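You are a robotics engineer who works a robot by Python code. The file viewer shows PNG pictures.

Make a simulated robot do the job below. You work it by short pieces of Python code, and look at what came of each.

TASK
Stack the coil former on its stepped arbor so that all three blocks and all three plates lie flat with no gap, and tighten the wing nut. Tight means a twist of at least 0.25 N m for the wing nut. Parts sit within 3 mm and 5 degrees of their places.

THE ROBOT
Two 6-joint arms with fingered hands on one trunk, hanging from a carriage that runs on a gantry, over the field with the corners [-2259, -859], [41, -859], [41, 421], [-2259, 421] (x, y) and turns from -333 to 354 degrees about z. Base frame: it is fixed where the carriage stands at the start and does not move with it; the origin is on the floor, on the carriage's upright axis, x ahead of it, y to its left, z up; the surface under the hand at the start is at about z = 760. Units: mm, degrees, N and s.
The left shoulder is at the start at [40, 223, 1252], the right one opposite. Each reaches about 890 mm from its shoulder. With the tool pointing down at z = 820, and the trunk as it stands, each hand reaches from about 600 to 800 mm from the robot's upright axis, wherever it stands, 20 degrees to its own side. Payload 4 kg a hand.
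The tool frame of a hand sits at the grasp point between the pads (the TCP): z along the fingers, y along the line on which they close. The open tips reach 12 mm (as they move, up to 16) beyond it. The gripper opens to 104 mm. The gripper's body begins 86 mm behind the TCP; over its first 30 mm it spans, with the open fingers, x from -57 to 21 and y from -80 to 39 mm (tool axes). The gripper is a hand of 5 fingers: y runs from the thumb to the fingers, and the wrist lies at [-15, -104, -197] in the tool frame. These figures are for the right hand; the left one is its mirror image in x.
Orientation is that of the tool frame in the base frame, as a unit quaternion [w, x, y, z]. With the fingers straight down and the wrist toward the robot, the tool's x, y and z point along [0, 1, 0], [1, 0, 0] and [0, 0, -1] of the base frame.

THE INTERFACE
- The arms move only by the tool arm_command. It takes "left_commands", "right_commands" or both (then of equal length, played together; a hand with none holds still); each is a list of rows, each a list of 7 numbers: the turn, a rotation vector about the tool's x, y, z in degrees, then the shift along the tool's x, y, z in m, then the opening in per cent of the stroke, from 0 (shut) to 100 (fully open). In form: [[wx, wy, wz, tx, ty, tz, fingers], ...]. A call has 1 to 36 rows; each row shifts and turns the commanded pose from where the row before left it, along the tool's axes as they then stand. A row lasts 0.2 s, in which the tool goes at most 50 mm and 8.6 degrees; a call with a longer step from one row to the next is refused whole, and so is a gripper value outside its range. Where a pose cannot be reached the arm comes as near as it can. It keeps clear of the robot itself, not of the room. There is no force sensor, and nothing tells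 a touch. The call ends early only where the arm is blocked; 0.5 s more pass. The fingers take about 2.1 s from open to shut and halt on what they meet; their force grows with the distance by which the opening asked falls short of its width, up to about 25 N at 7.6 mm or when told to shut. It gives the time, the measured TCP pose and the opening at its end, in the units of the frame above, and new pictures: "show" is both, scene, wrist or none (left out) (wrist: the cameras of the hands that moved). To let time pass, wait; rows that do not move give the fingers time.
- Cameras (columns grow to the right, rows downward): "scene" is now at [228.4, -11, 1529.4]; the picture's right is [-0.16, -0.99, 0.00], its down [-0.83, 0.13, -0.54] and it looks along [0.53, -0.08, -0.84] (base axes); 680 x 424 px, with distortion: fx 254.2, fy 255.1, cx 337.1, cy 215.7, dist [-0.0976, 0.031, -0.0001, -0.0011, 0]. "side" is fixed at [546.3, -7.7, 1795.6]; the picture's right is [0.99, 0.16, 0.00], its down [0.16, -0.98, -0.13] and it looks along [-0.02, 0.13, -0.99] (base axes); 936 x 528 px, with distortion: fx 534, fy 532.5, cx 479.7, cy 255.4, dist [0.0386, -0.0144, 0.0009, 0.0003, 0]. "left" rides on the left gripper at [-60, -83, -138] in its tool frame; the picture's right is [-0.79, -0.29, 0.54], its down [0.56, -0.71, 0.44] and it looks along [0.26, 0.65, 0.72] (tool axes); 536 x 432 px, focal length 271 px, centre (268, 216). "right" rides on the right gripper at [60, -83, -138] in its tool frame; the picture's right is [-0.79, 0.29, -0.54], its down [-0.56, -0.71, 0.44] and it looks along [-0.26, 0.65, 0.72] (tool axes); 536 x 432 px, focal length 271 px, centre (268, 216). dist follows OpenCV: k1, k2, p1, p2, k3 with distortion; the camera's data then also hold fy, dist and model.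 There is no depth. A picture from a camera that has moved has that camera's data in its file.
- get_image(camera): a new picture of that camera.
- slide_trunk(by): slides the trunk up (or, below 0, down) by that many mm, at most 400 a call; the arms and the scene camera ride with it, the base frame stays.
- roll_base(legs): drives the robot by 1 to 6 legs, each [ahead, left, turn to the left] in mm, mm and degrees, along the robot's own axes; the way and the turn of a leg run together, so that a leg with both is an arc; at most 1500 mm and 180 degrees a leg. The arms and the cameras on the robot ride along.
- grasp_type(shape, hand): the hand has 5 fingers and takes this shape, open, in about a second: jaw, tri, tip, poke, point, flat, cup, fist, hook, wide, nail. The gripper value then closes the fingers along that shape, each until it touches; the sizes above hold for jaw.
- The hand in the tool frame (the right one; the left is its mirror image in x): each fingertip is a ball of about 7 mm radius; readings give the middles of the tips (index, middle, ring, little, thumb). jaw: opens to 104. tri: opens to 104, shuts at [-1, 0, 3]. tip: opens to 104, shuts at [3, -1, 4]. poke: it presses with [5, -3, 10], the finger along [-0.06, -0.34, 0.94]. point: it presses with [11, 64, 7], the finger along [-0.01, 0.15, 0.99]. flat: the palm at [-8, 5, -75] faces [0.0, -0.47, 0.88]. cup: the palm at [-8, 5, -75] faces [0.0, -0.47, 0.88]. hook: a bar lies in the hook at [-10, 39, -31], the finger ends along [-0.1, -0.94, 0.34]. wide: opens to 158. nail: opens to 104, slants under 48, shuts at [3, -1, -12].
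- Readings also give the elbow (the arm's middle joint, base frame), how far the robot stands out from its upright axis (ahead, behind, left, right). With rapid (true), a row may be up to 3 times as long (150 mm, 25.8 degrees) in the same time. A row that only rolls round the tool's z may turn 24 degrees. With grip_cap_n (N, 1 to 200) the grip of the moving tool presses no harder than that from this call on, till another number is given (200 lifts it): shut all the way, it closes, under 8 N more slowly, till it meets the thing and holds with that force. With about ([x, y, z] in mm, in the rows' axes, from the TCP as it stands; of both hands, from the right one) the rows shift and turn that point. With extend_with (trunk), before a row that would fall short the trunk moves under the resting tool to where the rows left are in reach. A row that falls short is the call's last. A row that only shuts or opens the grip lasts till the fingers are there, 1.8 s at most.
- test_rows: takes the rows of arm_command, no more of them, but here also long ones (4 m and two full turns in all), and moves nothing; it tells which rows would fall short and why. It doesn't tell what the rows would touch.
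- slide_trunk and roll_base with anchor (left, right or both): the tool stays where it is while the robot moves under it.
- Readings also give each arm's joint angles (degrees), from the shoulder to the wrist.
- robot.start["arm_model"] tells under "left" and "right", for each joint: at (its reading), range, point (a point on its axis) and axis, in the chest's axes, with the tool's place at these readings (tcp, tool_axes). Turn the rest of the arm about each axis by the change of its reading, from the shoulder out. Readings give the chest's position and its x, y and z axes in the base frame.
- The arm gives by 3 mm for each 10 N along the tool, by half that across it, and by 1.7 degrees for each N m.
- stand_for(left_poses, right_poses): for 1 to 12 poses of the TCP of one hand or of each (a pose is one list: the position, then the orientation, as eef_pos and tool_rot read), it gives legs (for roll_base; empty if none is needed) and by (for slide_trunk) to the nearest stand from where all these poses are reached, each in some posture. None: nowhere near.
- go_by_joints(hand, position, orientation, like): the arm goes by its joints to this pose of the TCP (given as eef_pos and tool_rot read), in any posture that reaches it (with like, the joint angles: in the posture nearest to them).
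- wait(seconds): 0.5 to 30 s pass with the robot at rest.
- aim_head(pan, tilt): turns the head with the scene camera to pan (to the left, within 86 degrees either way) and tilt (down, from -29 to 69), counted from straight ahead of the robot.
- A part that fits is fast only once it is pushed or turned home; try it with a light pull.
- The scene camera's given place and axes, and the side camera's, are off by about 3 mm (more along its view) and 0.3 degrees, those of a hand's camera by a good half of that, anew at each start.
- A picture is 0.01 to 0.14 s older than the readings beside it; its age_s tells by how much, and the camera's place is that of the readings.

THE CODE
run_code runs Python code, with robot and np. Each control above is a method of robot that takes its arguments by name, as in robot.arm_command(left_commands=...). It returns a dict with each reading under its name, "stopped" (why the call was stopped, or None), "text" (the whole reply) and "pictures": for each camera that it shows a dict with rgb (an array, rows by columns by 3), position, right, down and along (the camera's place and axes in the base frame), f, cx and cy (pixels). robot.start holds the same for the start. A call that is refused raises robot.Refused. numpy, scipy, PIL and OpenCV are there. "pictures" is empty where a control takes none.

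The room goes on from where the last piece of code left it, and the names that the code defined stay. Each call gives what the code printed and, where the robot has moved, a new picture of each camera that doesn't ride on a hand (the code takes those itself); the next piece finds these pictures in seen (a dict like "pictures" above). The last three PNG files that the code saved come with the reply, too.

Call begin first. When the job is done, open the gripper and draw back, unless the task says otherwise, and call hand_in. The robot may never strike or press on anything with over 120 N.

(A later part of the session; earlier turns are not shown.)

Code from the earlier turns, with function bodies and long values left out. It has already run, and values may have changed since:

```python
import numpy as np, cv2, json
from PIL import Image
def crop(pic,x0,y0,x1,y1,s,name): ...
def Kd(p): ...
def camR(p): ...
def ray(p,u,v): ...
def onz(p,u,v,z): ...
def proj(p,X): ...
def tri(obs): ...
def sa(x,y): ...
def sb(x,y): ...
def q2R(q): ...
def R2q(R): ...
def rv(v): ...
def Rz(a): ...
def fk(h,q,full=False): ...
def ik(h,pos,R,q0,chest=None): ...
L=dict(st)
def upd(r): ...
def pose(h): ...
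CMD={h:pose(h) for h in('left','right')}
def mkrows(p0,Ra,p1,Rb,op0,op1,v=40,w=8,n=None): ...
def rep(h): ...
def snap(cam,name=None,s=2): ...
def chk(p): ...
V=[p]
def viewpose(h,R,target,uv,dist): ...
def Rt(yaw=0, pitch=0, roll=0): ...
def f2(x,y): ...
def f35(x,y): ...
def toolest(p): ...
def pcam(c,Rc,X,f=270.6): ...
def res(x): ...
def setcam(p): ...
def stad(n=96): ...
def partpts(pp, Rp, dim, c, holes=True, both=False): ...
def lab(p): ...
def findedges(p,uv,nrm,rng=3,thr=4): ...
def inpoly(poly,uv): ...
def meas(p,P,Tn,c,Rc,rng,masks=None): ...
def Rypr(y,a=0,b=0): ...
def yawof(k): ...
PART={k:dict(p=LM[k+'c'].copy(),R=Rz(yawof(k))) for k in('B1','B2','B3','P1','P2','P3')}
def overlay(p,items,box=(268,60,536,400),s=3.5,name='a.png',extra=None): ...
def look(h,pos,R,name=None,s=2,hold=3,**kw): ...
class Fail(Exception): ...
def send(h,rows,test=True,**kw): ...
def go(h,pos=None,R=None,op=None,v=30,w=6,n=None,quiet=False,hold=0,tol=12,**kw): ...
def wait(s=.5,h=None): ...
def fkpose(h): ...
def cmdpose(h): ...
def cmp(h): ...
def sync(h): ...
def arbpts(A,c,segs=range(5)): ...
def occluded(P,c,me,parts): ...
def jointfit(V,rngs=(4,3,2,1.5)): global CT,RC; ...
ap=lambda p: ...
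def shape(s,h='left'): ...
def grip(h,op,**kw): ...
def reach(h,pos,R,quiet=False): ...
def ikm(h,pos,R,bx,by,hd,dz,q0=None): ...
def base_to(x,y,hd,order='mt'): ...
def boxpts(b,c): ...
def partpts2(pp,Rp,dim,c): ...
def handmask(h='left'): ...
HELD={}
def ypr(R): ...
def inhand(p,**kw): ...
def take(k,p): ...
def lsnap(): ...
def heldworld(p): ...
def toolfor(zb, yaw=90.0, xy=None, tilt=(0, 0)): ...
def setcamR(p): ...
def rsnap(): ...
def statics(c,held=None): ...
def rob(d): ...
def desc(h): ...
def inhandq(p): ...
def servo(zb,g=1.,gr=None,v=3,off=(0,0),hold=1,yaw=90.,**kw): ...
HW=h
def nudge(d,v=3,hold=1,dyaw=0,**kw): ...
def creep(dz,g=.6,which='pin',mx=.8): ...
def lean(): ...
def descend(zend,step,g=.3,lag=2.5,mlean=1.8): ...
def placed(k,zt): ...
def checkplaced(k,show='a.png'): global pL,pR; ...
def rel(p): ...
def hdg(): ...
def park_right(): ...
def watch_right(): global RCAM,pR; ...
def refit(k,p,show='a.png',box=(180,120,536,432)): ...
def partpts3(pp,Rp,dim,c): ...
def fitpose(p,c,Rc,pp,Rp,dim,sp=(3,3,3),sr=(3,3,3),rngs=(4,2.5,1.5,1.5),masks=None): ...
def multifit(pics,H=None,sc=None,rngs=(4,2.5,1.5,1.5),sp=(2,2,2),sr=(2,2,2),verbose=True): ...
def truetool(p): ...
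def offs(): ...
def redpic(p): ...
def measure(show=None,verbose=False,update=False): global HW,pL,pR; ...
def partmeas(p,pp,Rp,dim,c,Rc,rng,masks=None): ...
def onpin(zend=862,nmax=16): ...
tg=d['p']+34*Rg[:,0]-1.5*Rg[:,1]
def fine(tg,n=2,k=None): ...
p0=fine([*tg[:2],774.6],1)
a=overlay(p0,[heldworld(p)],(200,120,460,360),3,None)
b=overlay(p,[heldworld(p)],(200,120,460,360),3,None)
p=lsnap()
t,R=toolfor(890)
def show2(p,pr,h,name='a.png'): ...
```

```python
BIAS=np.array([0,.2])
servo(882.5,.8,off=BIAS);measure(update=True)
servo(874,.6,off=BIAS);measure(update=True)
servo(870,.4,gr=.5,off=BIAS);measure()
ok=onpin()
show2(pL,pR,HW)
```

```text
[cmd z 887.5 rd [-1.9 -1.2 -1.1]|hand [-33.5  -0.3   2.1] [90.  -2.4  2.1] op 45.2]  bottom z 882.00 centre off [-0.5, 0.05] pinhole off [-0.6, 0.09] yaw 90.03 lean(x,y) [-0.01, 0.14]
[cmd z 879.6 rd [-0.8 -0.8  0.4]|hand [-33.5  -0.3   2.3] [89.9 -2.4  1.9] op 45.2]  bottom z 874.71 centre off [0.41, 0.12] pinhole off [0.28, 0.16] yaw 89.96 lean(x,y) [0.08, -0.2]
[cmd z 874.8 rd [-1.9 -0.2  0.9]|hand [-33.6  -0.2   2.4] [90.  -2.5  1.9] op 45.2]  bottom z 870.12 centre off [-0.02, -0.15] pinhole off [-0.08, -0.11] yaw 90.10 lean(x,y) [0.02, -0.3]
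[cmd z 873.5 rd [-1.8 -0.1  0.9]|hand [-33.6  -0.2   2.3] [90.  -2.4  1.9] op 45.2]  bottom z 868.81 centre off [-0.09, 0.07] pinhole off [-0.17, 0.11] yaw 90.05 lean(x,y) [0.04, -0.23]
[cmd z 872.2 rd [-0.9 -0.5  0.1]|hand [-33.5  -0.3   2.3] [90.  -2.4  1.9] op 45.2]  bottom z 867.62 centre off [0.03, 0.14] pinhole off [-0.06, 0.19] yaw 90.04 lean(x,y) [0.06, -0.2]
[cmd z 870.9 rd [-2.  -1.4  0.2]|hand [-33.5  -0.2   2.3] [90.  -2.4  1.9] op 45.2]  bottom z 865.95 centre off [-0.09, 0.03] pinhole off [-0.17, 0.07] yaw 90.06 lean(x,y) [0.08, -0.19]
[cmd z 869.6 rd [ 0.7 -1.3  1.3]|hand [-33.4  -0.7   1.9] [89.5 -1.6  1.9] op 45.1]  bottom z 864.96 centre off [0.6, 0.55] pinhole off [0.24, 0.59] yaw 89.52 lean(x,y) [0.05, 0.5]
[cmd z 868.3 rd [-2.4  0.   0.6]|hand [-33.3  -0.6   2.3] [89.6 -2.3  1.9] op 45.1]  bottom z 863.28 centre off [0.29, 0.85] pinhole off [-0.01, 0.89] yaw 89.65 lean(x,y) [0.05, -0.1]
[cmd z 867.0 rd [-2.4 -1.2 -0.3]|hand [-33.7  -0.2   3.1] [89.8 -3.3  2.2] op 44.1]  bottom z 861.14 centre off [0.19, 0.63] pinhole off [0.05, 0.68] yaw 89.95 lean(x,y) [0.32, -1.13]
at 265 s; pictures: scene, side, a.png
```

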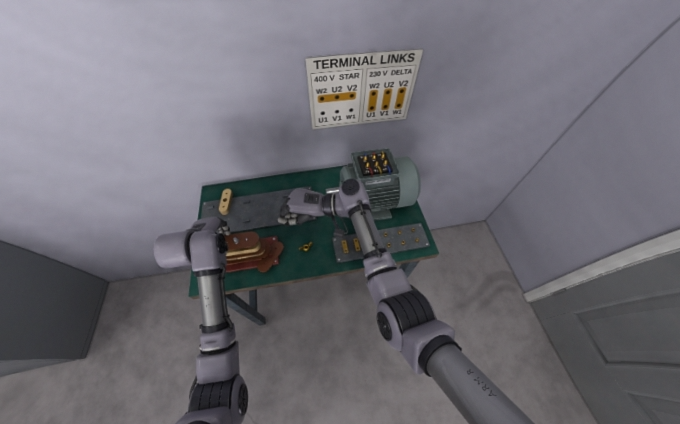

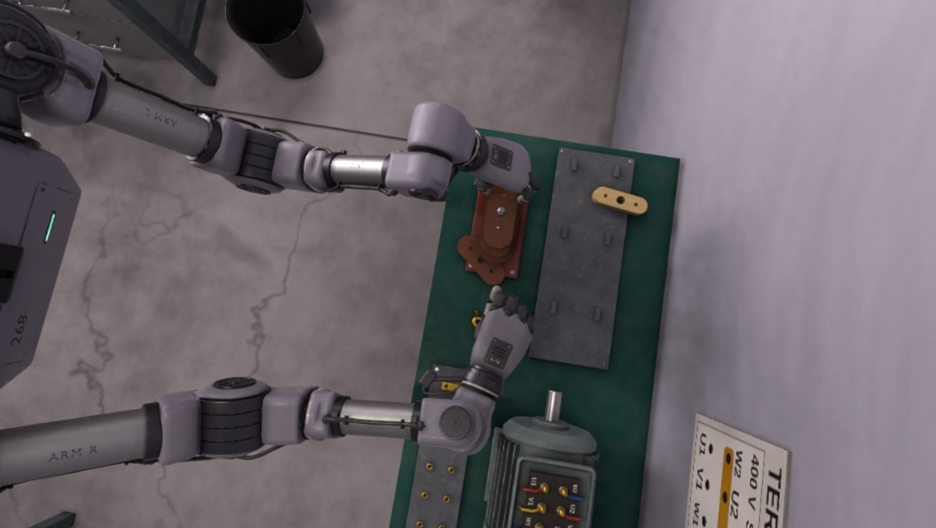

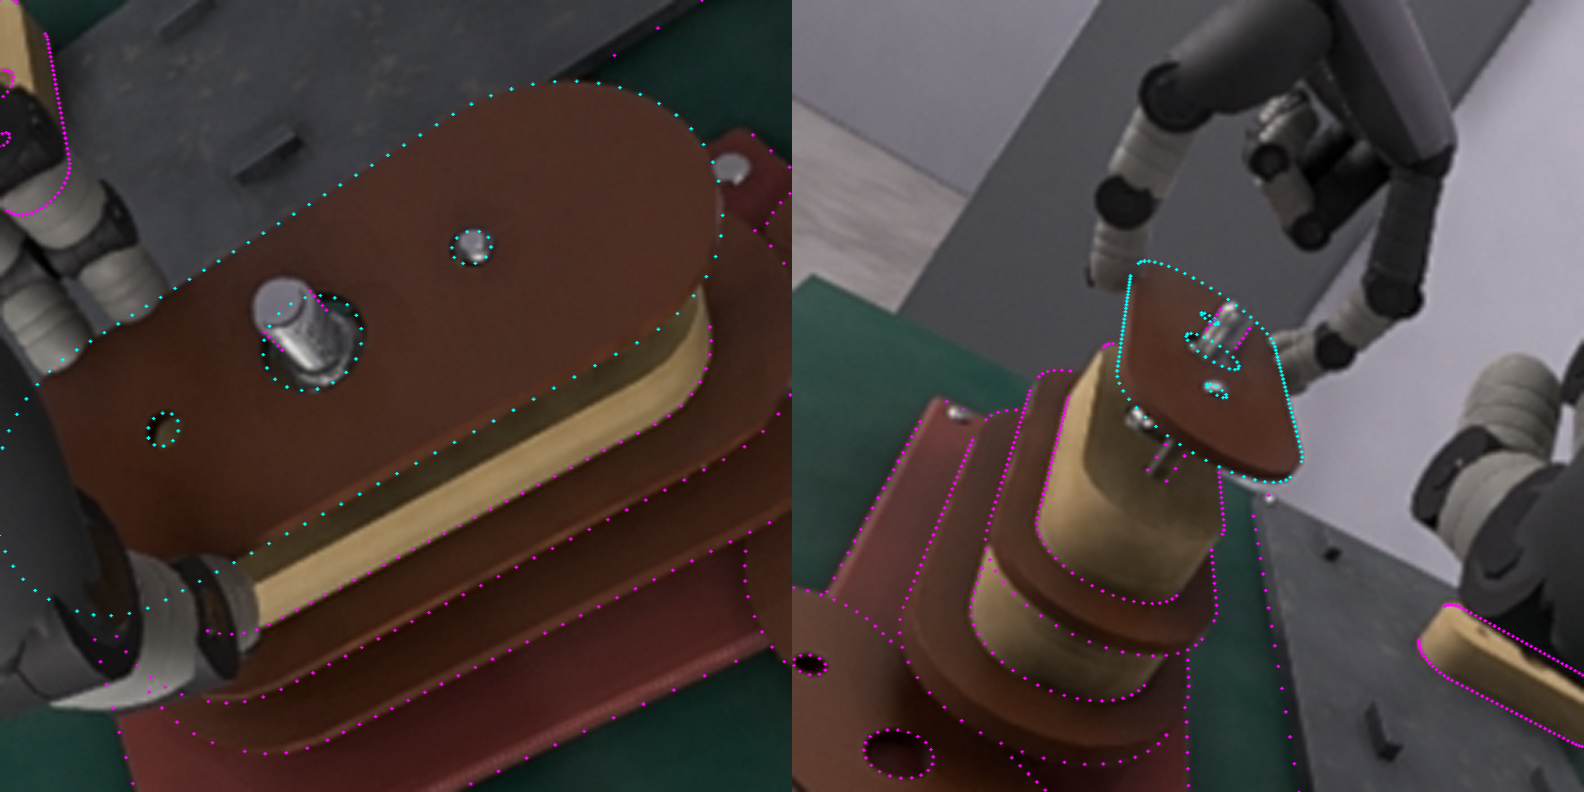

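```python
ok=descend(856,2,g=.4,mlean=3)
if ok: ok=descend(842,4,g=.4,mlean=3)
if ok: ok=descend(836.2,1.5,g=.4,mlean=3,lag=2.5)
show2(pL,pR,HW)
```

```text
[cmd z 865.0 rd [-0.7  0.7 -0.4]|hand [-33.7  -0.3   2.8] [89.7 -2.4  2.2] op 43.8]  bottom z 859.27 centre off [0.41, 0.41] pinhole off [0.14, 0.46] yaw 89.72 lean(x,y) [0.3, -0.2]
[cmd z 863.0 rd [-1.1  0.7  1.1]|hand [-33.6  -0.3   3.7] [89.8 -3.8  2.1] op 43.8]  bottom z 857.07 centre off [0.35, 0.56] pinhole off [0.16, 0.62] yaw 89.87 lean(x,y) [0.2, -1.61]
[cmd z 861.9 rd [-0.8 -0.2  0.6]|hand [-33.7  -0.2   4.4] [89.9 -4.9  2.1] op 43.8]  bottom z 854.99 centre off [0.25, 0.49] pinhole off [0.13, 0.56] yaw 90.00 lean(x,y) [0.28, -2.72]
[cmd z 857.9 rd [-0.5 -0.   0.8]|hand [-33.7  -0.6   4.1] [90.  -4.5  1.5] op 43.8]  bottom z 850.61 centre off [0.23, -0.31] pinhole off [0.17, -0.25] yaw 90.10 lean(x,y) [-0.3, -2.28]
[cmd z 853.9 rd [-1.3  1.2 -0.6]|hand [-33.8  -0.    4.7] [90.1 -5.3  2.3] op 43.8]  bottom z 846.29 centre off [0.39, -0.22] pinhole off [0.4, -0.13] yaw 90.22 lean(x,y) [0.49, -3.11]
HALT
at 268 s; pictures: scene, side, a.png
```

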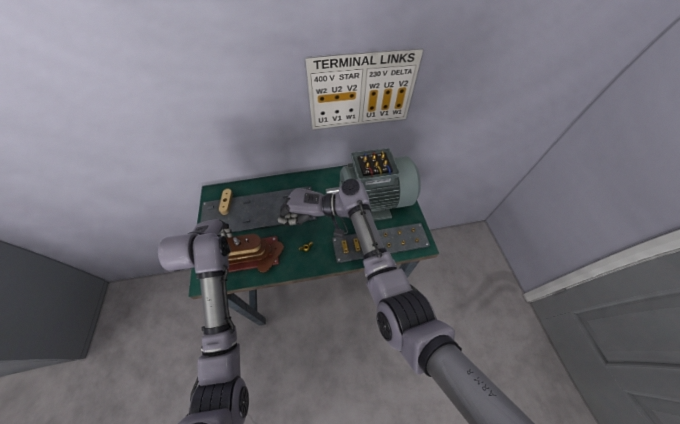

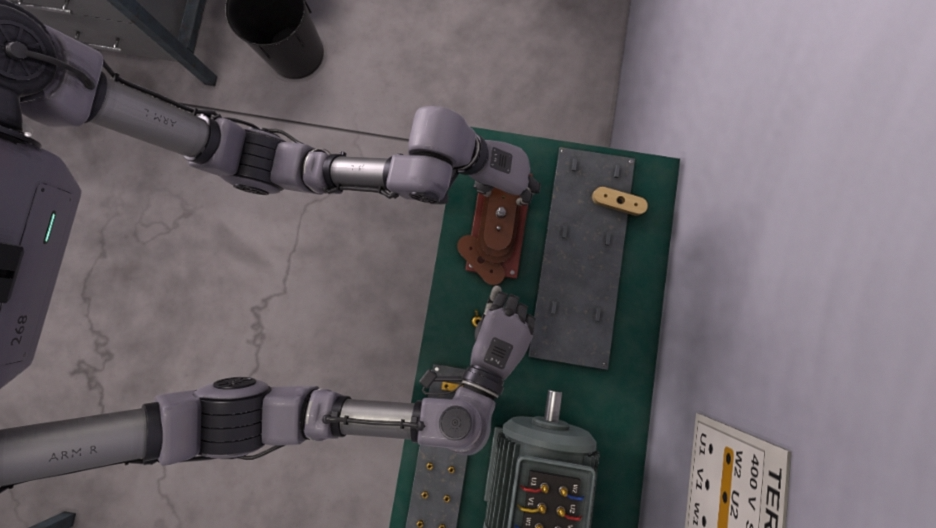

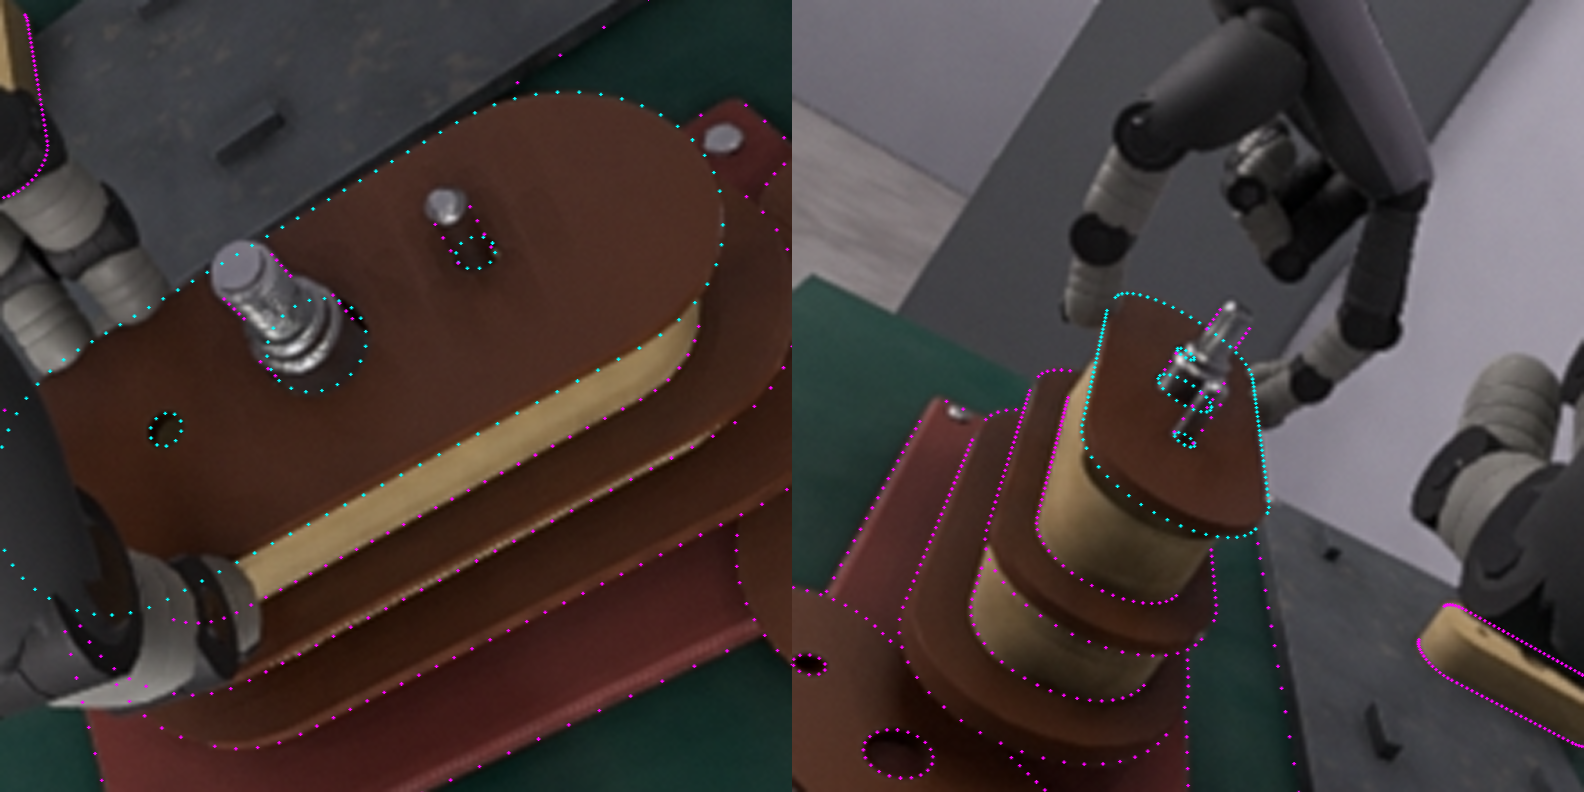

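```python
measure(update=True)
servo(843,.4,gr=.6,off=BIAS);measure(update=True)
for i in range(8):
    z,c,ph=offs()
    if z<836.7: break
    creep(-1.5,g=.4,which='c')
    if lean()>4: break
show2(pL,pR,HW)
```

```text
[cmd z 853.9 rd [-1.3  1.2 -0.6]|hand [-33.8  -0.    4.6] [90.1 -5.3  2.3] op 43.8]  bottom z 846.33 centre off [0.37, -0.18] pinhole off [0.39, -0.09] yaw 90.25 lean(x,y) [0.47, -3.14]
[cmd z 849.5 rd [-2.4 -0.8 -0.2]|hand [-33.6  -0.    4.7] [90.  -5.2  2.1] op 43.8]  bottom z 842.92 centre off [0.52, 0.15] pinhole off [0.24, 0.2] yaw 89.68 lean(x,y) [-0.1, -1.25]
[cmd z 848.0 rd [-1.3  1.4  0.5]|hand [-33.7  -0.    4.7] [90.1 -5.4  2.1] op 43.8]  bottom z 841.63 centre off [0.53, -0.04] pinhole off [0.27, 0.01] yaw 89.73 lean(x,y) [-0.13, -1.31]
[cmd z 846.5 rd [-0.3 -1.9  0.1]|hand [-33.8   0.3   4.3] [90.5 -4.4  1.6] op 43.8]  bottom z 840.40 centre off [0.66, -1.02] pinhole off [0.62, -0.97] yaw 90.15 lean(x,y) [-0.61, -0.41]
[cmd z 845.0 rd [ 0.1 -1.  -0.1]|hand [-33.8   0.1   4.9] [90.1 -5.5  2. ] op 43.8]  bottom z 838.42 centre off [0.48, -0.02] pinhole off [0.24, 0.04] yaw 89.77 lean(x,y) [-0.25, -1.38]
[cmd z 843.5 rd [-0.3 -0.1  0.3]|hand [-33.6   0.1   4.2] [89.9 -4.9  2.6] op 44.1]  bottom z 837.32 centre off [0.02, 0.52] pinhole off [-0.31, 0.57] yaw 89.58 lean(x,y) [0.4, -0.8]
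[cmd z 842.0 rd [ 0.  -0.7  0.8]|hand [-33.6   0.1   3.4] [90.  -3.9  2.3] op 44.1]  bottom z 836.30 centre off [0.1, 0.44] pinhole off [-0.25, 0.49] yaw 89.54 lean(x,y) [0.01, 0.18]
at 273 s; pictures: scene, side, a.png
```

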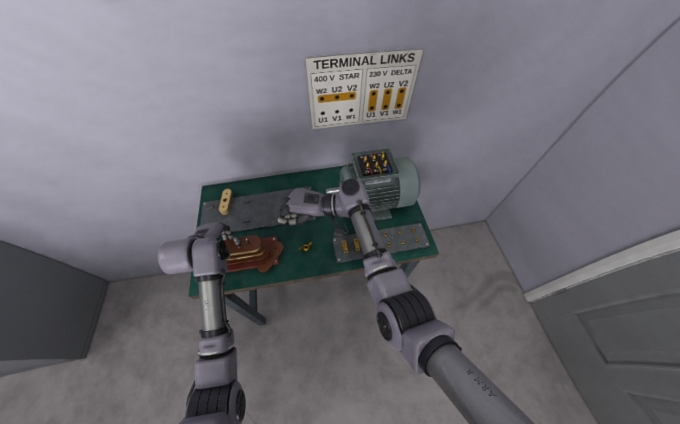

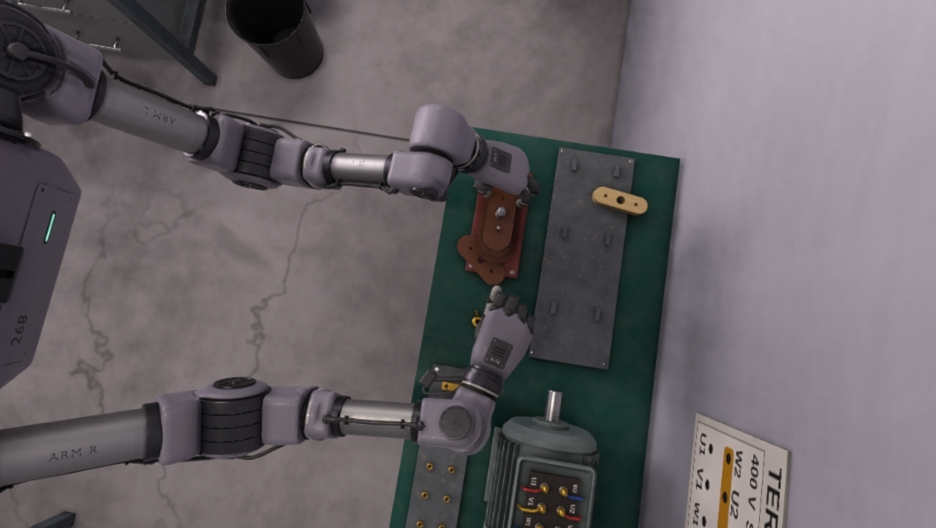

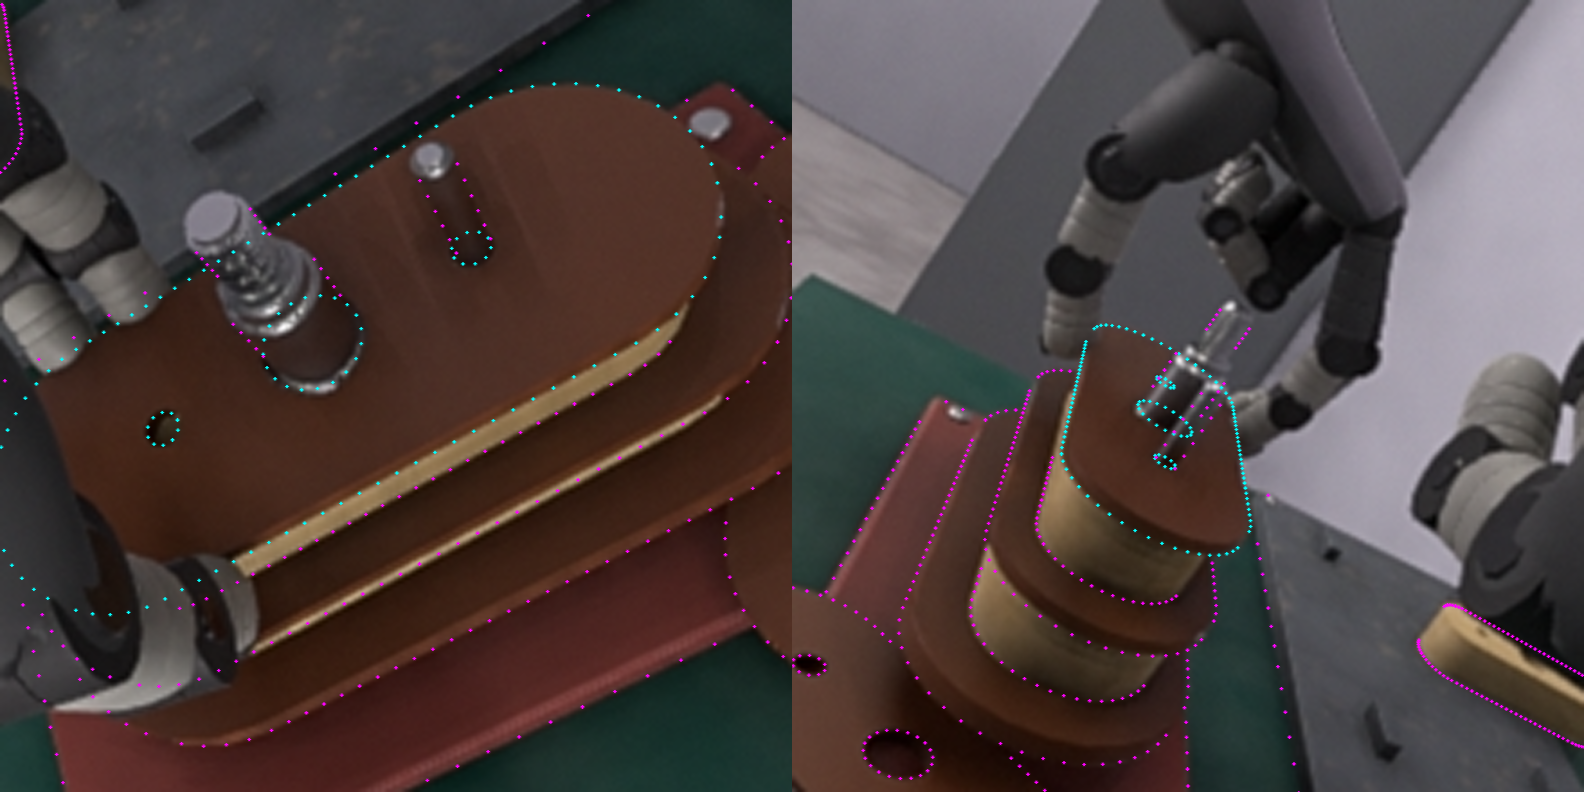

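```python
grip('left',62)
placed('P2',840.2)
nudge([0,0,25],v=8);h=checkplaced('P2','a.png');PART['P2'].update(p=h['p'],R=h['R'])
go('left',[551,225,935],v=20,quiet=True)
print('poster corner',tri([(V[4],*f2(430,38)),(V[13],*f2(533,52)),(V[14],*f2(433,210))]))
park_right()
go('left',[570,260,945],Rt(-40))
base_to(35,270,-35)
grip('left',46)
d=PART['B3'];yb=ypr(d['R'])[0];Rg=Rt(yb-90);tg=d['p']+3*Rg[:,0]
go('left',[745,274,880],Rg)
reach('left',[*tg[:2],784],Rg)
```

```text
left 62 opening 63.5 [[-9.6, 38.9, 4.1], [10.8, 38.7, 3.8], [26.4, -7.3, -55.3], [42.6, -10.3, -62.6], [0.6, -41.2, 3.3]] t 274.3
  cams [[0.06, -0.15, -0.25, 0.02, -0.06, 0.06], [0.12, -0.24, 0.55, -0.02, -0.01, -0.02]] n [(352, 127), (424, 118)] rms 0.68
  bottom z 836.29 centre off [-0.21, 0.49] pinhole off [-0.65, 0.54] yaw 89.39 lean(x,y) [-0.31, 0.12]
poster corner (array([886.6, -84.1, 961.2]), [array([-0.5, -0.3]), array([-0., -0.]), array([0.5, 0.3])])
left t 281.5 pos [567.4 259.5 946.5] err [-2.6 -0.5  1.5] roterr [0.15, -0.31, -0.31] open 63.0 q [37.5, 14.4, 0.0, 87.9, 36.6, -94.6, -31.6] chest z 1253.3
base [32.8, 268.1, -35.0] [31.7, 266.8, 1252.6] L [714.1 158.1 945. ] [713.  158.4 945.6] R [ 507.2 -134.2 1101.5]
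left 46 opening 48.5 [[-7.8, 31.0, 4.1], [10.3, 30.6, 4.0], [26.3, -6.9, -55.1], [42.6, -10.3, -62.6], [0.2, -31.1, 3.7]] t 286.9
left t 288.4 pos [743.3 272.4 878.5] err [-1.7 -1.6 -1.5] roterr [-0.12, -0.11, -0.17] open 48.5 q [38.9, 29.0, 0.0, 67.7, 59.2, -95.9, -66.7] chest z 1252.6
left [777.6 269.7 784. ] [ 57.3  23.5   0.   19.5  50.2 -77.5 -93.2] 6.4 left hand would fall short: row 3 (row 3: the arm is stretched; short by 15.0 mm and 0.0 degrees; the last pose is in reach with the trunk moved by -50.0 mm; with extend_with the robot looks for a place from which the rows are in reach)
at 288 s; pictures: scene, side, a.png
```

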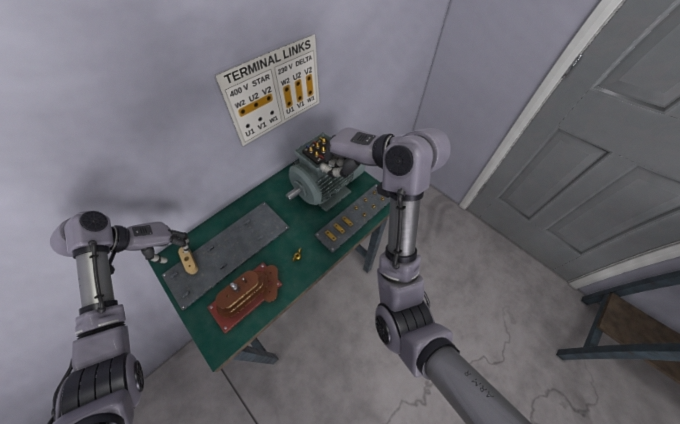

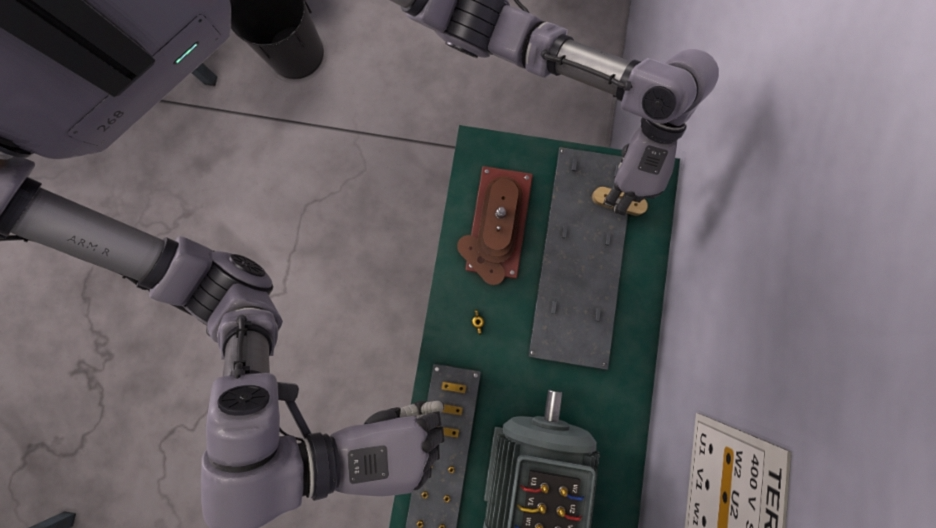

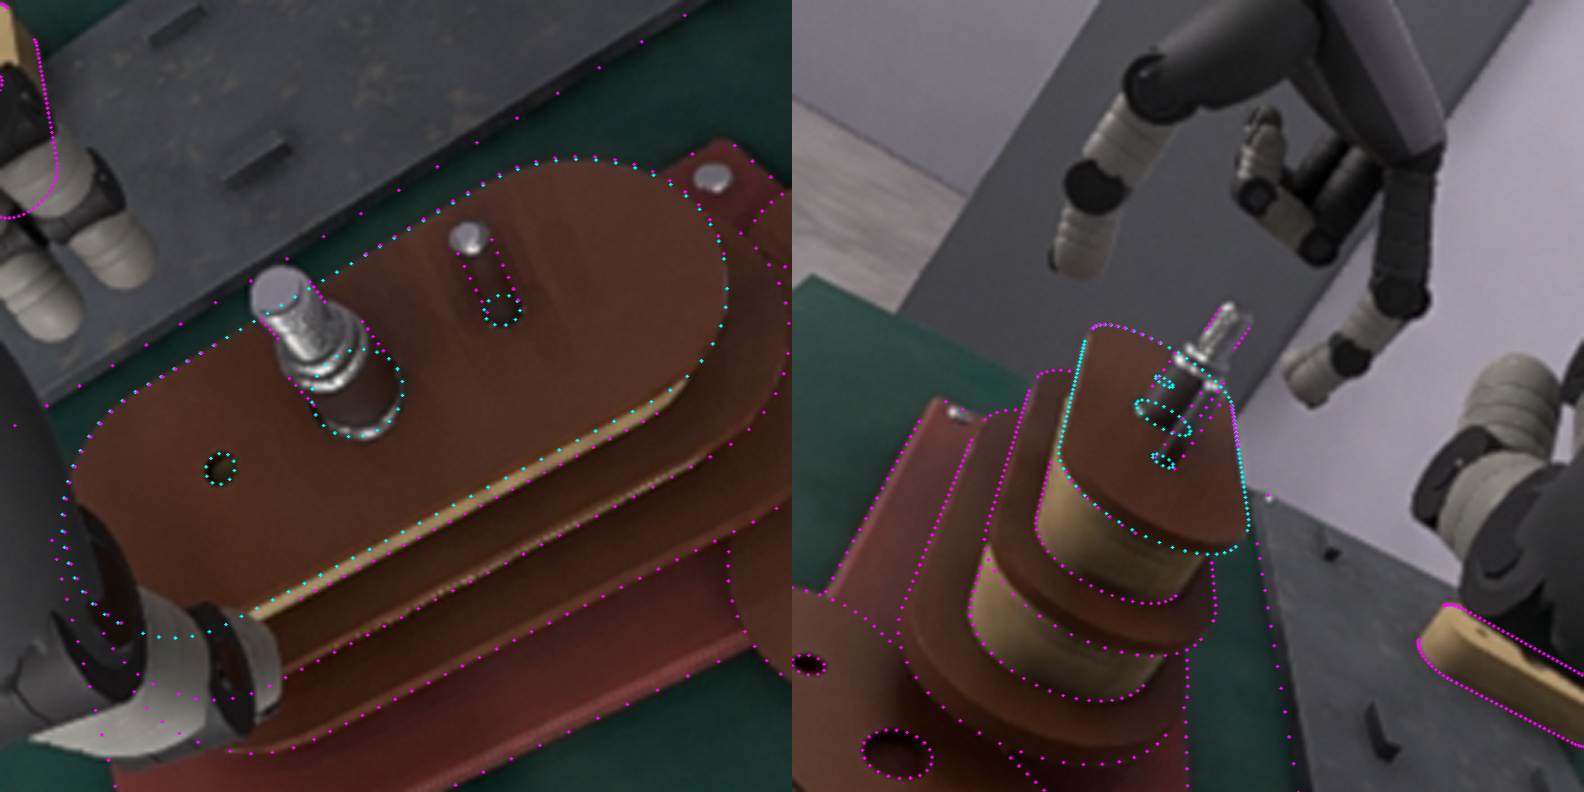

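```python
X,r_=tri([(seen['side'],694,75),(seen['scene'],70,238)]);print(X,r_,'radius',26/534*np.linalg.norm(X-seen['side']['position']))
print(L['stands out'],L['robot x, y, heading'])
pos,R,P=fk('left',L['left_joint angles'],True);cR=np.array(L['chest axes']).T
print(np.array(P)@cR.T+L['chest position'])
crop(seen['side'],560,20,780,240,4,'a.png');crop(seen['scene'],30,180,230,330,4,'b.png')
```

```text
[ 791.2  388.8 1066.5] [array([-0.6,  2.3]), array([-1.9,  0.4])] radius 42.1306028589714
[659.0, 94.0, 564.0, 289.0] [32.8, 268.1, -35.0]
[[ 151.5  369.3 1252.6]
 [ 191.9  427.3 1252.6]
 [ 266.9  436.  1182.4]
 [ 461.6  442.8 1037.4]
 [ 560.4  412.7 1043. ]
 [ 773.6  374.8 1076.2]
 [ 769.1  342.  1032.3]]
at 288 s; pictures: a.png, b.png
```

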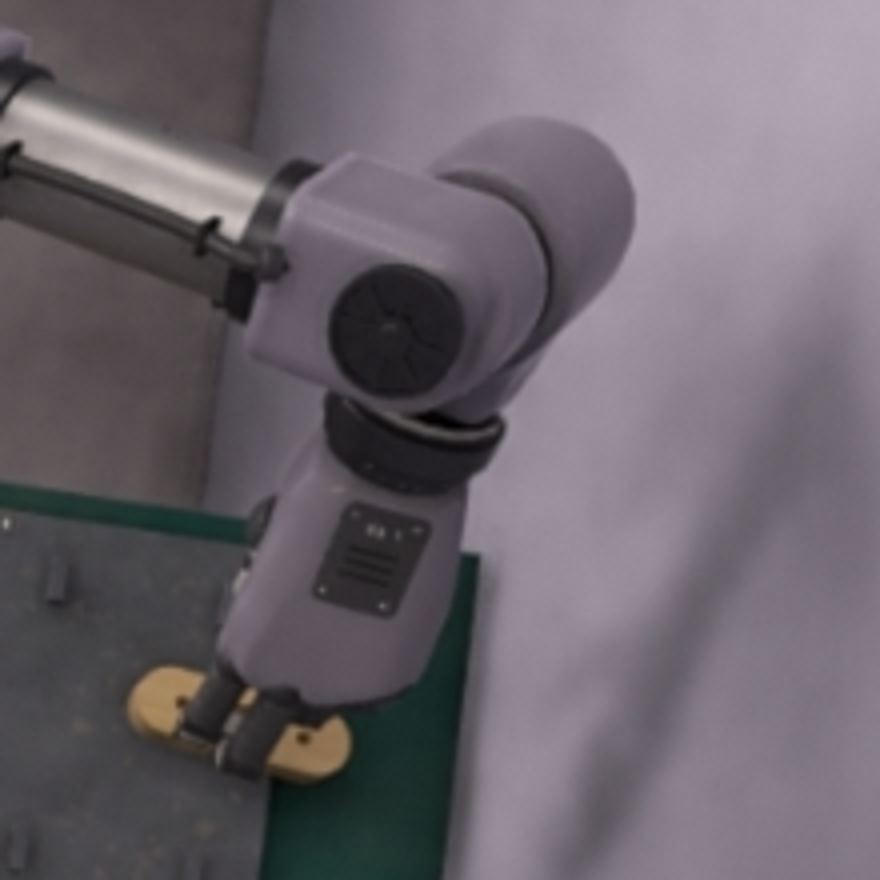

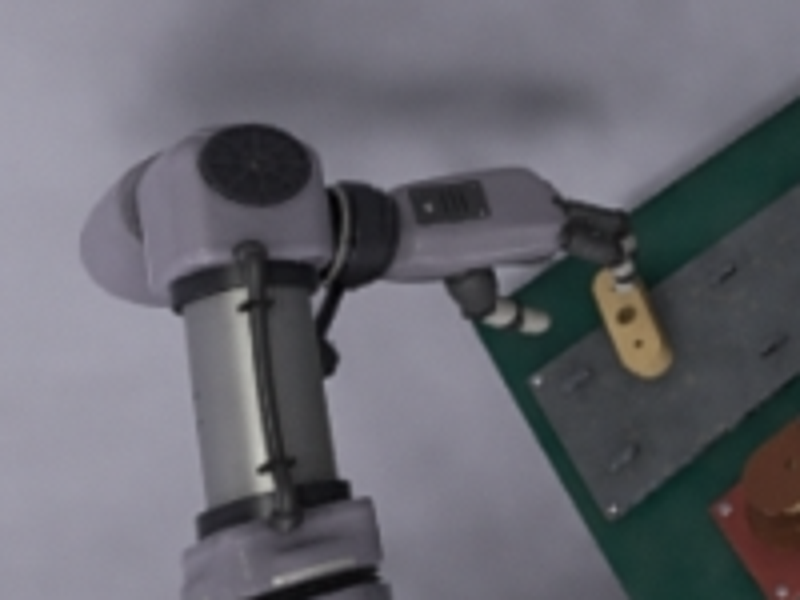

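```python
def trunk(by):
    upd(robot.slide_trunk(by=by));wait(.5);sync('left');sync('right');print('chest',L['chest position'],CMD['left'][0],CMD['right'][0])
go('left',[745,274,920],Rg,quiet=True)
trunk(-60)
reach('left',[*tg[:2],784],Rg)
go('left',[*tg[:2],830],Rg,v=8,hold=1);p=lsnap();refit('B3',p,'b.png',(150,60,536,400))
```

```text
chest [32.2, 267.0, 1192.0] [745. 273. 860.] [ 507.2 -134.2 1041.5]
left [777.6 269.7 784. ] [ 50.2  25.7   0.   42.7  52.7 -89.6 -80. ] 0.0 every row is in reach
left t 292.5 pos [778.9 268.6 832.3] err [ 1.3 -1.1  2.3] roterr [-0.01, -0.11, -0.17] open 48.5 q [49.3, 27.2, 0.0, 52.4, 54.5, -95.4, -73.5] chest z 1192.0
B3 [774.7 269.5 788.2] [-8.1  0.2  0.5] moved [ 0.  -0.5  0.4]
at 293 s; pictures: scene, side, b.png
```

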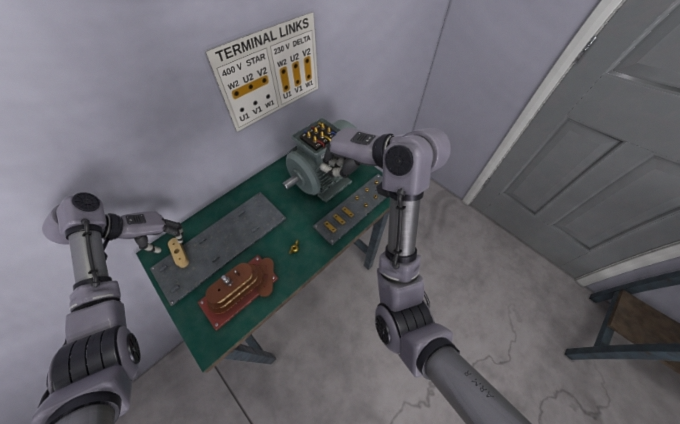

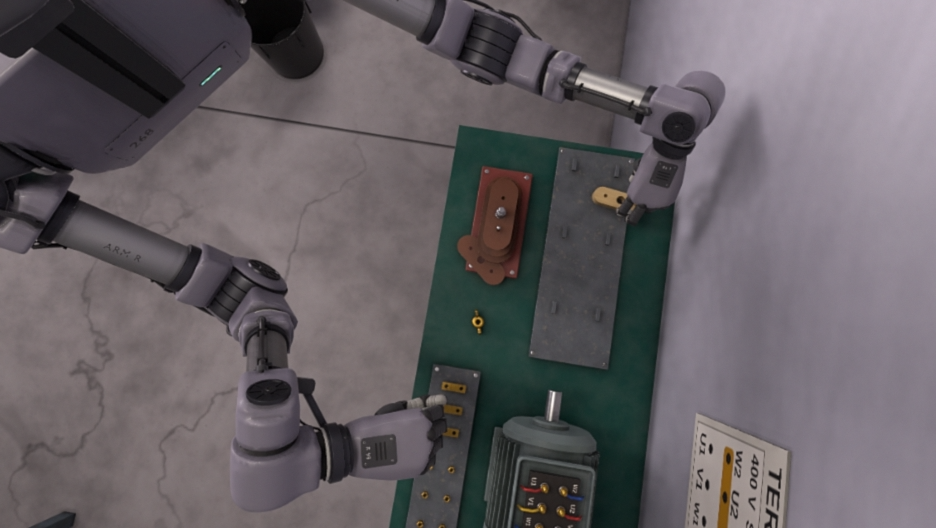

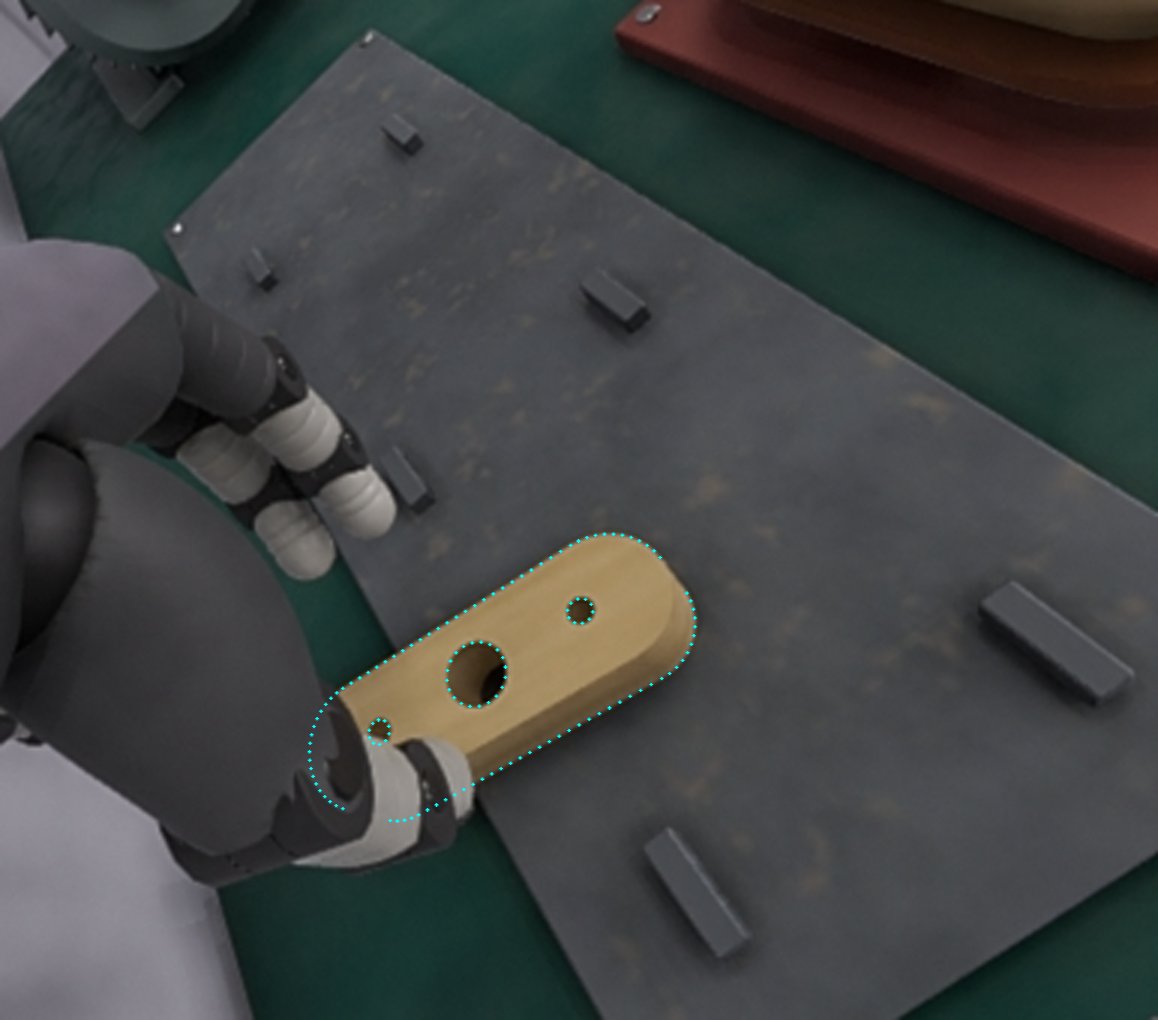

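```python
go('left',[*tg[:2],800],v=8,quiet=True)
go('left',[*tg[:2],784],v=4,hold=1)
grip('left',0,grip_cap_n=12);wait(.5)
p=lsnap();take('B3',p);inhand(p)
nudge([0,0,14],v=4);p=lsnap();inhand(p)
assert abs(HELD['p'][2]+4)<3
go('left',[735,250,850],v=12,quiet=True)
go('left',[720,200,880],Rt(-80),v=15,quiet=True)
trunk(60)
base_to(-60,-30,0,order='tm')
p=lsnap();inhand(p);print(L['left_opening'])
t,R=toolfor(920);go('left',t,R)
watch_right()
p=lsnap();inhand(p)
t,R=toolfor(890);go('left',t,R,v=10,hold=2)
measure('a.png',True,update=True)
```

```text
left t 294.9 pos [778.9 268.4 784.9] err [ 1.3 -1.3  0.9] roterr [-0.01, -0.11, -0.05] open 48.5 q [50.6, 25.5, 0.0, 42.0, 52.5, -89.3, -80.5] chest z 1192.0
left 0 opening 24.8 [[-6.8, 19.5, 4.6], [9.9, 19.5, 4.5], [26.6, -7.6, -60.9], [41.5, -8.9, -67.0], [-0.5, -23.6, 2.8]] t 296.8
  in hand [-4.28, -0.75, -4.23] ypr(level tool) [91.51, 0.36, 0.89] {'n': 101, 'rms': 0.54, 'sd': [0.08, 0.14, 0.23, 0.19, 0.36, 0.26]}
  in hand [-4.3, -0.72, -4.25] ypr(level tool) [91.68, 0.43, 1.39] {'n': 102, 'rms': 0.54, 'sd': [0.07, 0.14, 0.22, 0.19, 0.33, 0.25]}
chest [32.2, 266.6, 1251.8] [720.7 200.  938.9] [ 507.2 -134.2 1101.5]
base [-51.2, -27.7, 0.9] [-55.6, -28.4, 1249.9] L [544.8 316.  939.3] [544.5 315.5 938.6] R [ 564.8  -79.8 1101.7]
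  in hand [-4.5, -0.9, -4.61] ypr(level tool) [92.58, -1.11, 1.57] {'n': 102, 'rms': 0.66, 'sd': [0.1, 0.17, 0.25, 0.21, 0.4, 0.3]}
25.2
left t 310.0 pos [551.6 200.6 933.6] err [-0.6  0.2 -1.3] roterr [-0.14, 0.06, -0.0] open 24.4 q [29.5, -6.5, 0.0, 97.7, -3.6, -88.8, -2.7] chest z 1249.9
  cams [[-0.7, -1.66, 0.19, -0.09, -0.11, 0.08]] n [(451, 0)] rms 0.78
  in hand [-4.12, -1.08, -3.99] ypr(level tool) [92.0, -0.08, 1.06] {'n': 101, 'rms': 0.61, 'sd': [0.07, 0.15, 0.23, 0.2, 0.34, 0.26]}
left t 314.3 pos [552.3 201.5 904.3] err [ 0.1  1.4 -1.3] roterr [-0.1, 0.09, -0.11] open 24.5 q [27.4, -7.0, 0.0, 95.0, -5.0, -84.4, -2.9] chest z 1249.9
  cams [[-0.73, -0.52, -0.28, 0.0, -0.07, 0.03], [0.07, -0.0, 0.08, -0.01, 0.09, 0.02]] n [(309, 103), (439, 108)] rms 0.72
  bottom z 888.50 centre off [-1.2, 0.49] pinhole off [-1.26, 0.53] yaw 90.10 lean(x,y) [-0.39, -0.19]
[cmd z 905.6 rd [ 0.1  1.4 -1.3]|hand [-4.2 -1.4 -4.3] [92.3 -0.4  0.7] op 24.5]  bottom z 888.50 centre off [-1.2, 0.49] pinhole off [-1.26, 0.53] yaw 90.10 lean(x,y) [-0.39, -0.19]
at 314 s; pictures: scene, side, a.png
```

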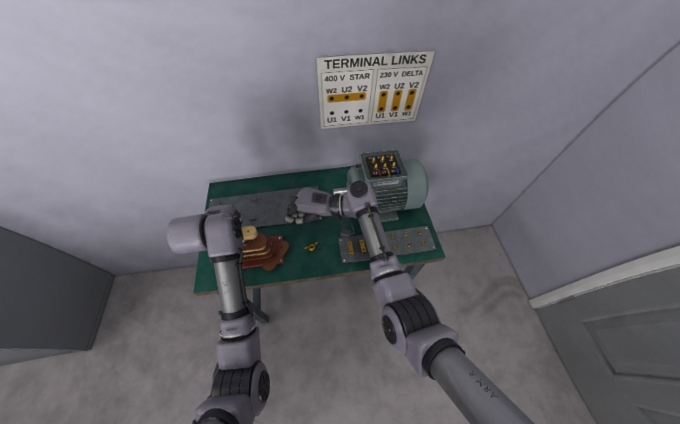

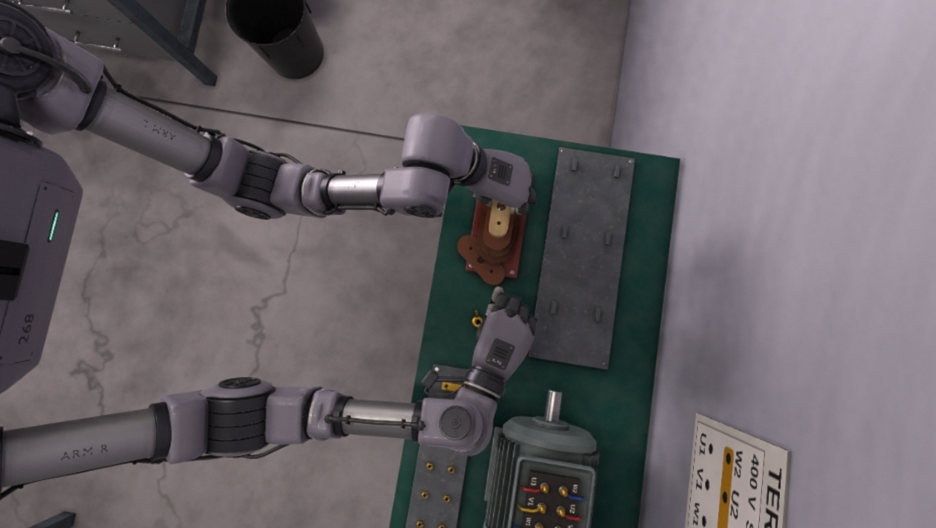

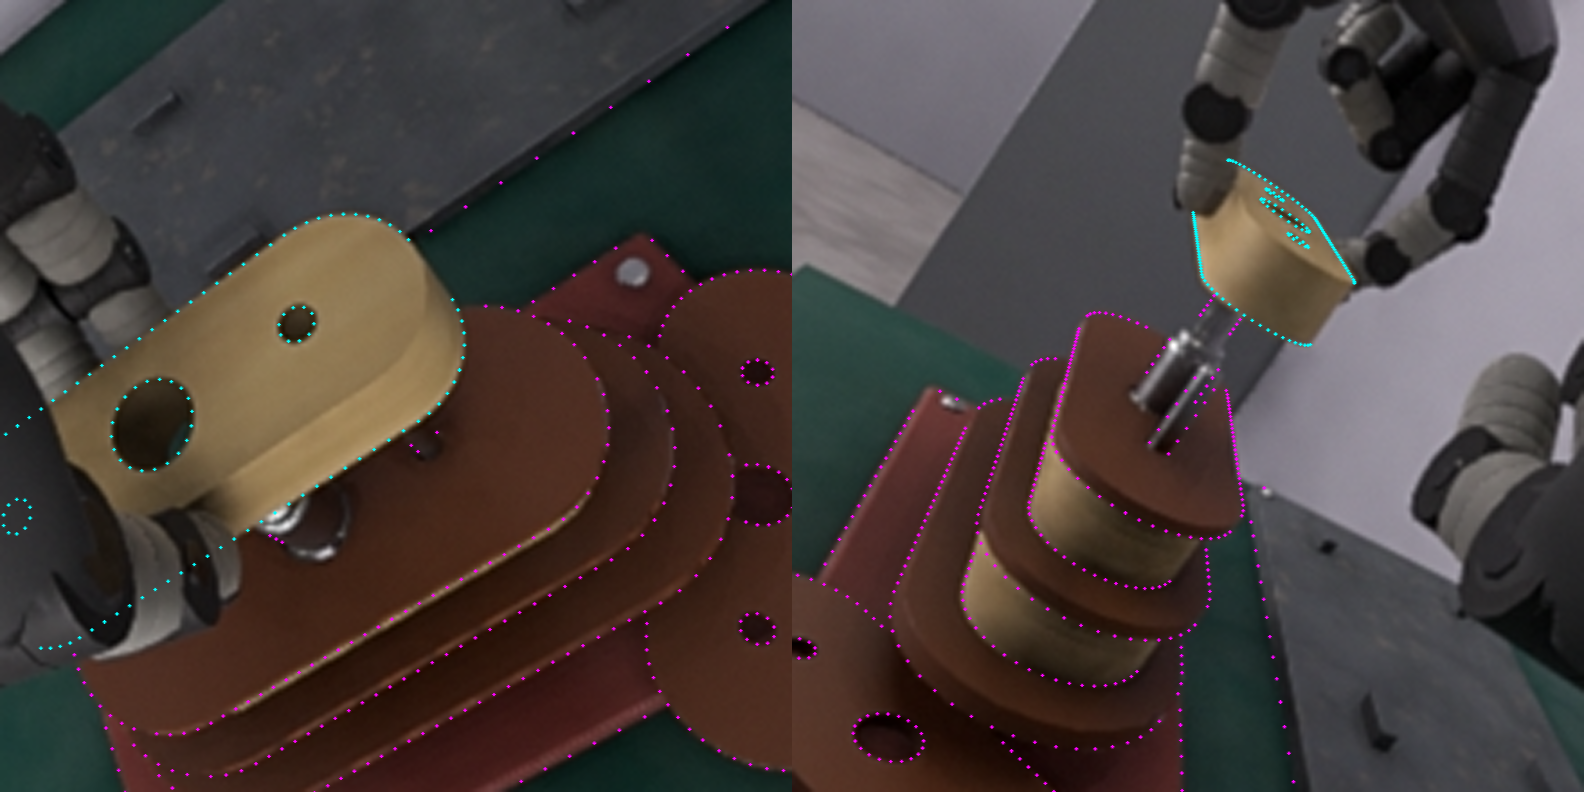

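```python
BIAS=np.array([-.1,.2])
servo(882.5,.8,off=BIAS);measure(update=True)
servo(874,.6,off=BIAS);measure(update=True)
servo(870,.4,gr=.5,off=BIAS);measure()
ok=onpin(862.5)
if ok: ok=descend(856,1.5,g=.4,mlean=2.3)
show2(pL,pR,HW)
```

```text
[cmd z 899.6 rd [-0.9  0.2  0.2]|hand [-4.2 -1.4 -4.4] [92.3 -0.3  0.7] op 24.5]  bottom z 883.88 centre off [-0.1, -0.48] pinhole off [-0.17, -0.43] yaw 90.09 lean(x,y) [-0.37, -0.16]
[cmd z 889.7 rd [0.7 0.6 1.5]|hand [-4.2 -1.3 -4.3] [92.1 -0.3  0.8] op 24.5]  bottom z 875.23 centre off [1.13, 0.86] pinhole off [1.0, 0.91] yaw 89.96 lean(x,y) [0.23, -0.24]
[cmd z 884.4 rd [-0.7  0.   0.1]|hand [-4.2 -1.2 -4.2] [92.  -0.2  0.8] op 24.5]  bottom z 868.69 centre off [-1.12, 0.91] pinhole off [-1.32, 0.95] yaw 89.84 lean(x,y) [-0.07, 0.22]
[cmd z 883.1 rd [-0.5  1.6  0.9]|hand [-4.2 -1.2 -4.3] [92.  -0.3  0.9] op 24.5]  bottom z 868.17 centre off [-0.31, 0.48] pinhole off [-0.51, 0.52] yaw 89.83 lean(x,y) [-0.02, 0.11]
[cmd z 881.8 rd [-0.9  1.3  0.6]|hand [-4.2 -1.2 -4.3] [92.  -0.3  0.8] op 24.5]  bottom z 867.05 centre off [-0.0, 0.44] pinhole off [-0.25, 0.49] yaw 89.74 lean(x,y) [-0.08, 0.1]
[cmd z 880.5 rd [-0.1  0.1  0.1]|hand [-4.2 -1.4 -4.5] [91.8 -0.1  1. ] op 24.8]  bottom z 865.64 centre off [0.12, -0.47] pinhole off [-0.17, -0.42] yaw 89.65 lean(x,y) [0.16, 0.22]
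[cmd z 879.2 rd [1.4 0.1 1. ]|hand [-4.  -1.5 -4.4] [91.3  0.6  0.9] op 24.9]  bottom z 864.01 centre off [0.63, 0.01] pinhole off [0.04, 0.06] yaw 89.09 lean(x,y) [0.08, 1.02]
[cmd z 877.9 rd [0.2 0.9 1.6]|hand [-4.  -1.4 -4.3] [91.4  0.6  0.8] op 24.9]  bottom z 863.26 centre off [0.66, 0.0] pinhole off [0.07, 0.05] yaw 89.09 lean(x,y) [-0.05, 1.01]
[cmd z 876.6 rd [-0.1 -0.2  0.8]|hand [-4.1 -1.3 -4.2] [91.5  0.2  0.9] op 24.9]  bottom z 861.61 centre off [0.52, 0.01] pinhole off [0.01, 0.06] yaw 89.26 lean(x,y) [-0.0, 0.59]
[cmd z 875.1 rd [-0.2  1.   1.4]|hand [-4.  -1.4 -4.3] [91.6  0.4  1. ] op 24.9]  bottom z 860.88 centre off [0.51, 0.39] pinhole off [0.04, 0.44] yaw 89.33 lean(x,y) [0.08, 0.79]
[cmd z 873.6 rd [-1.2  0.9  2. ]|hand [-4.  -1.2 -4.4] [91.7  1.   1.3] op 24.9]  bottom z 860.12 centre off [0.34, 0.68] pinhole off [-0.07, 0.73] yaw 89.45 lean(x,y) [0.43, 1.42]
[cmd z 872.1 rd [-0.8 -0.5  0.1]|hand [-4.1 -1.4 -4.3] [91.9  0.1  1. ] op 24.9]  bottom z 856.30 centre off [-0.26, -0.1] pinhole off [-0.53, -0.06] yaw 89.69 lean(x,y) [0.3, 0.5]
at 322 s; pictures: scene, side, a.png
```

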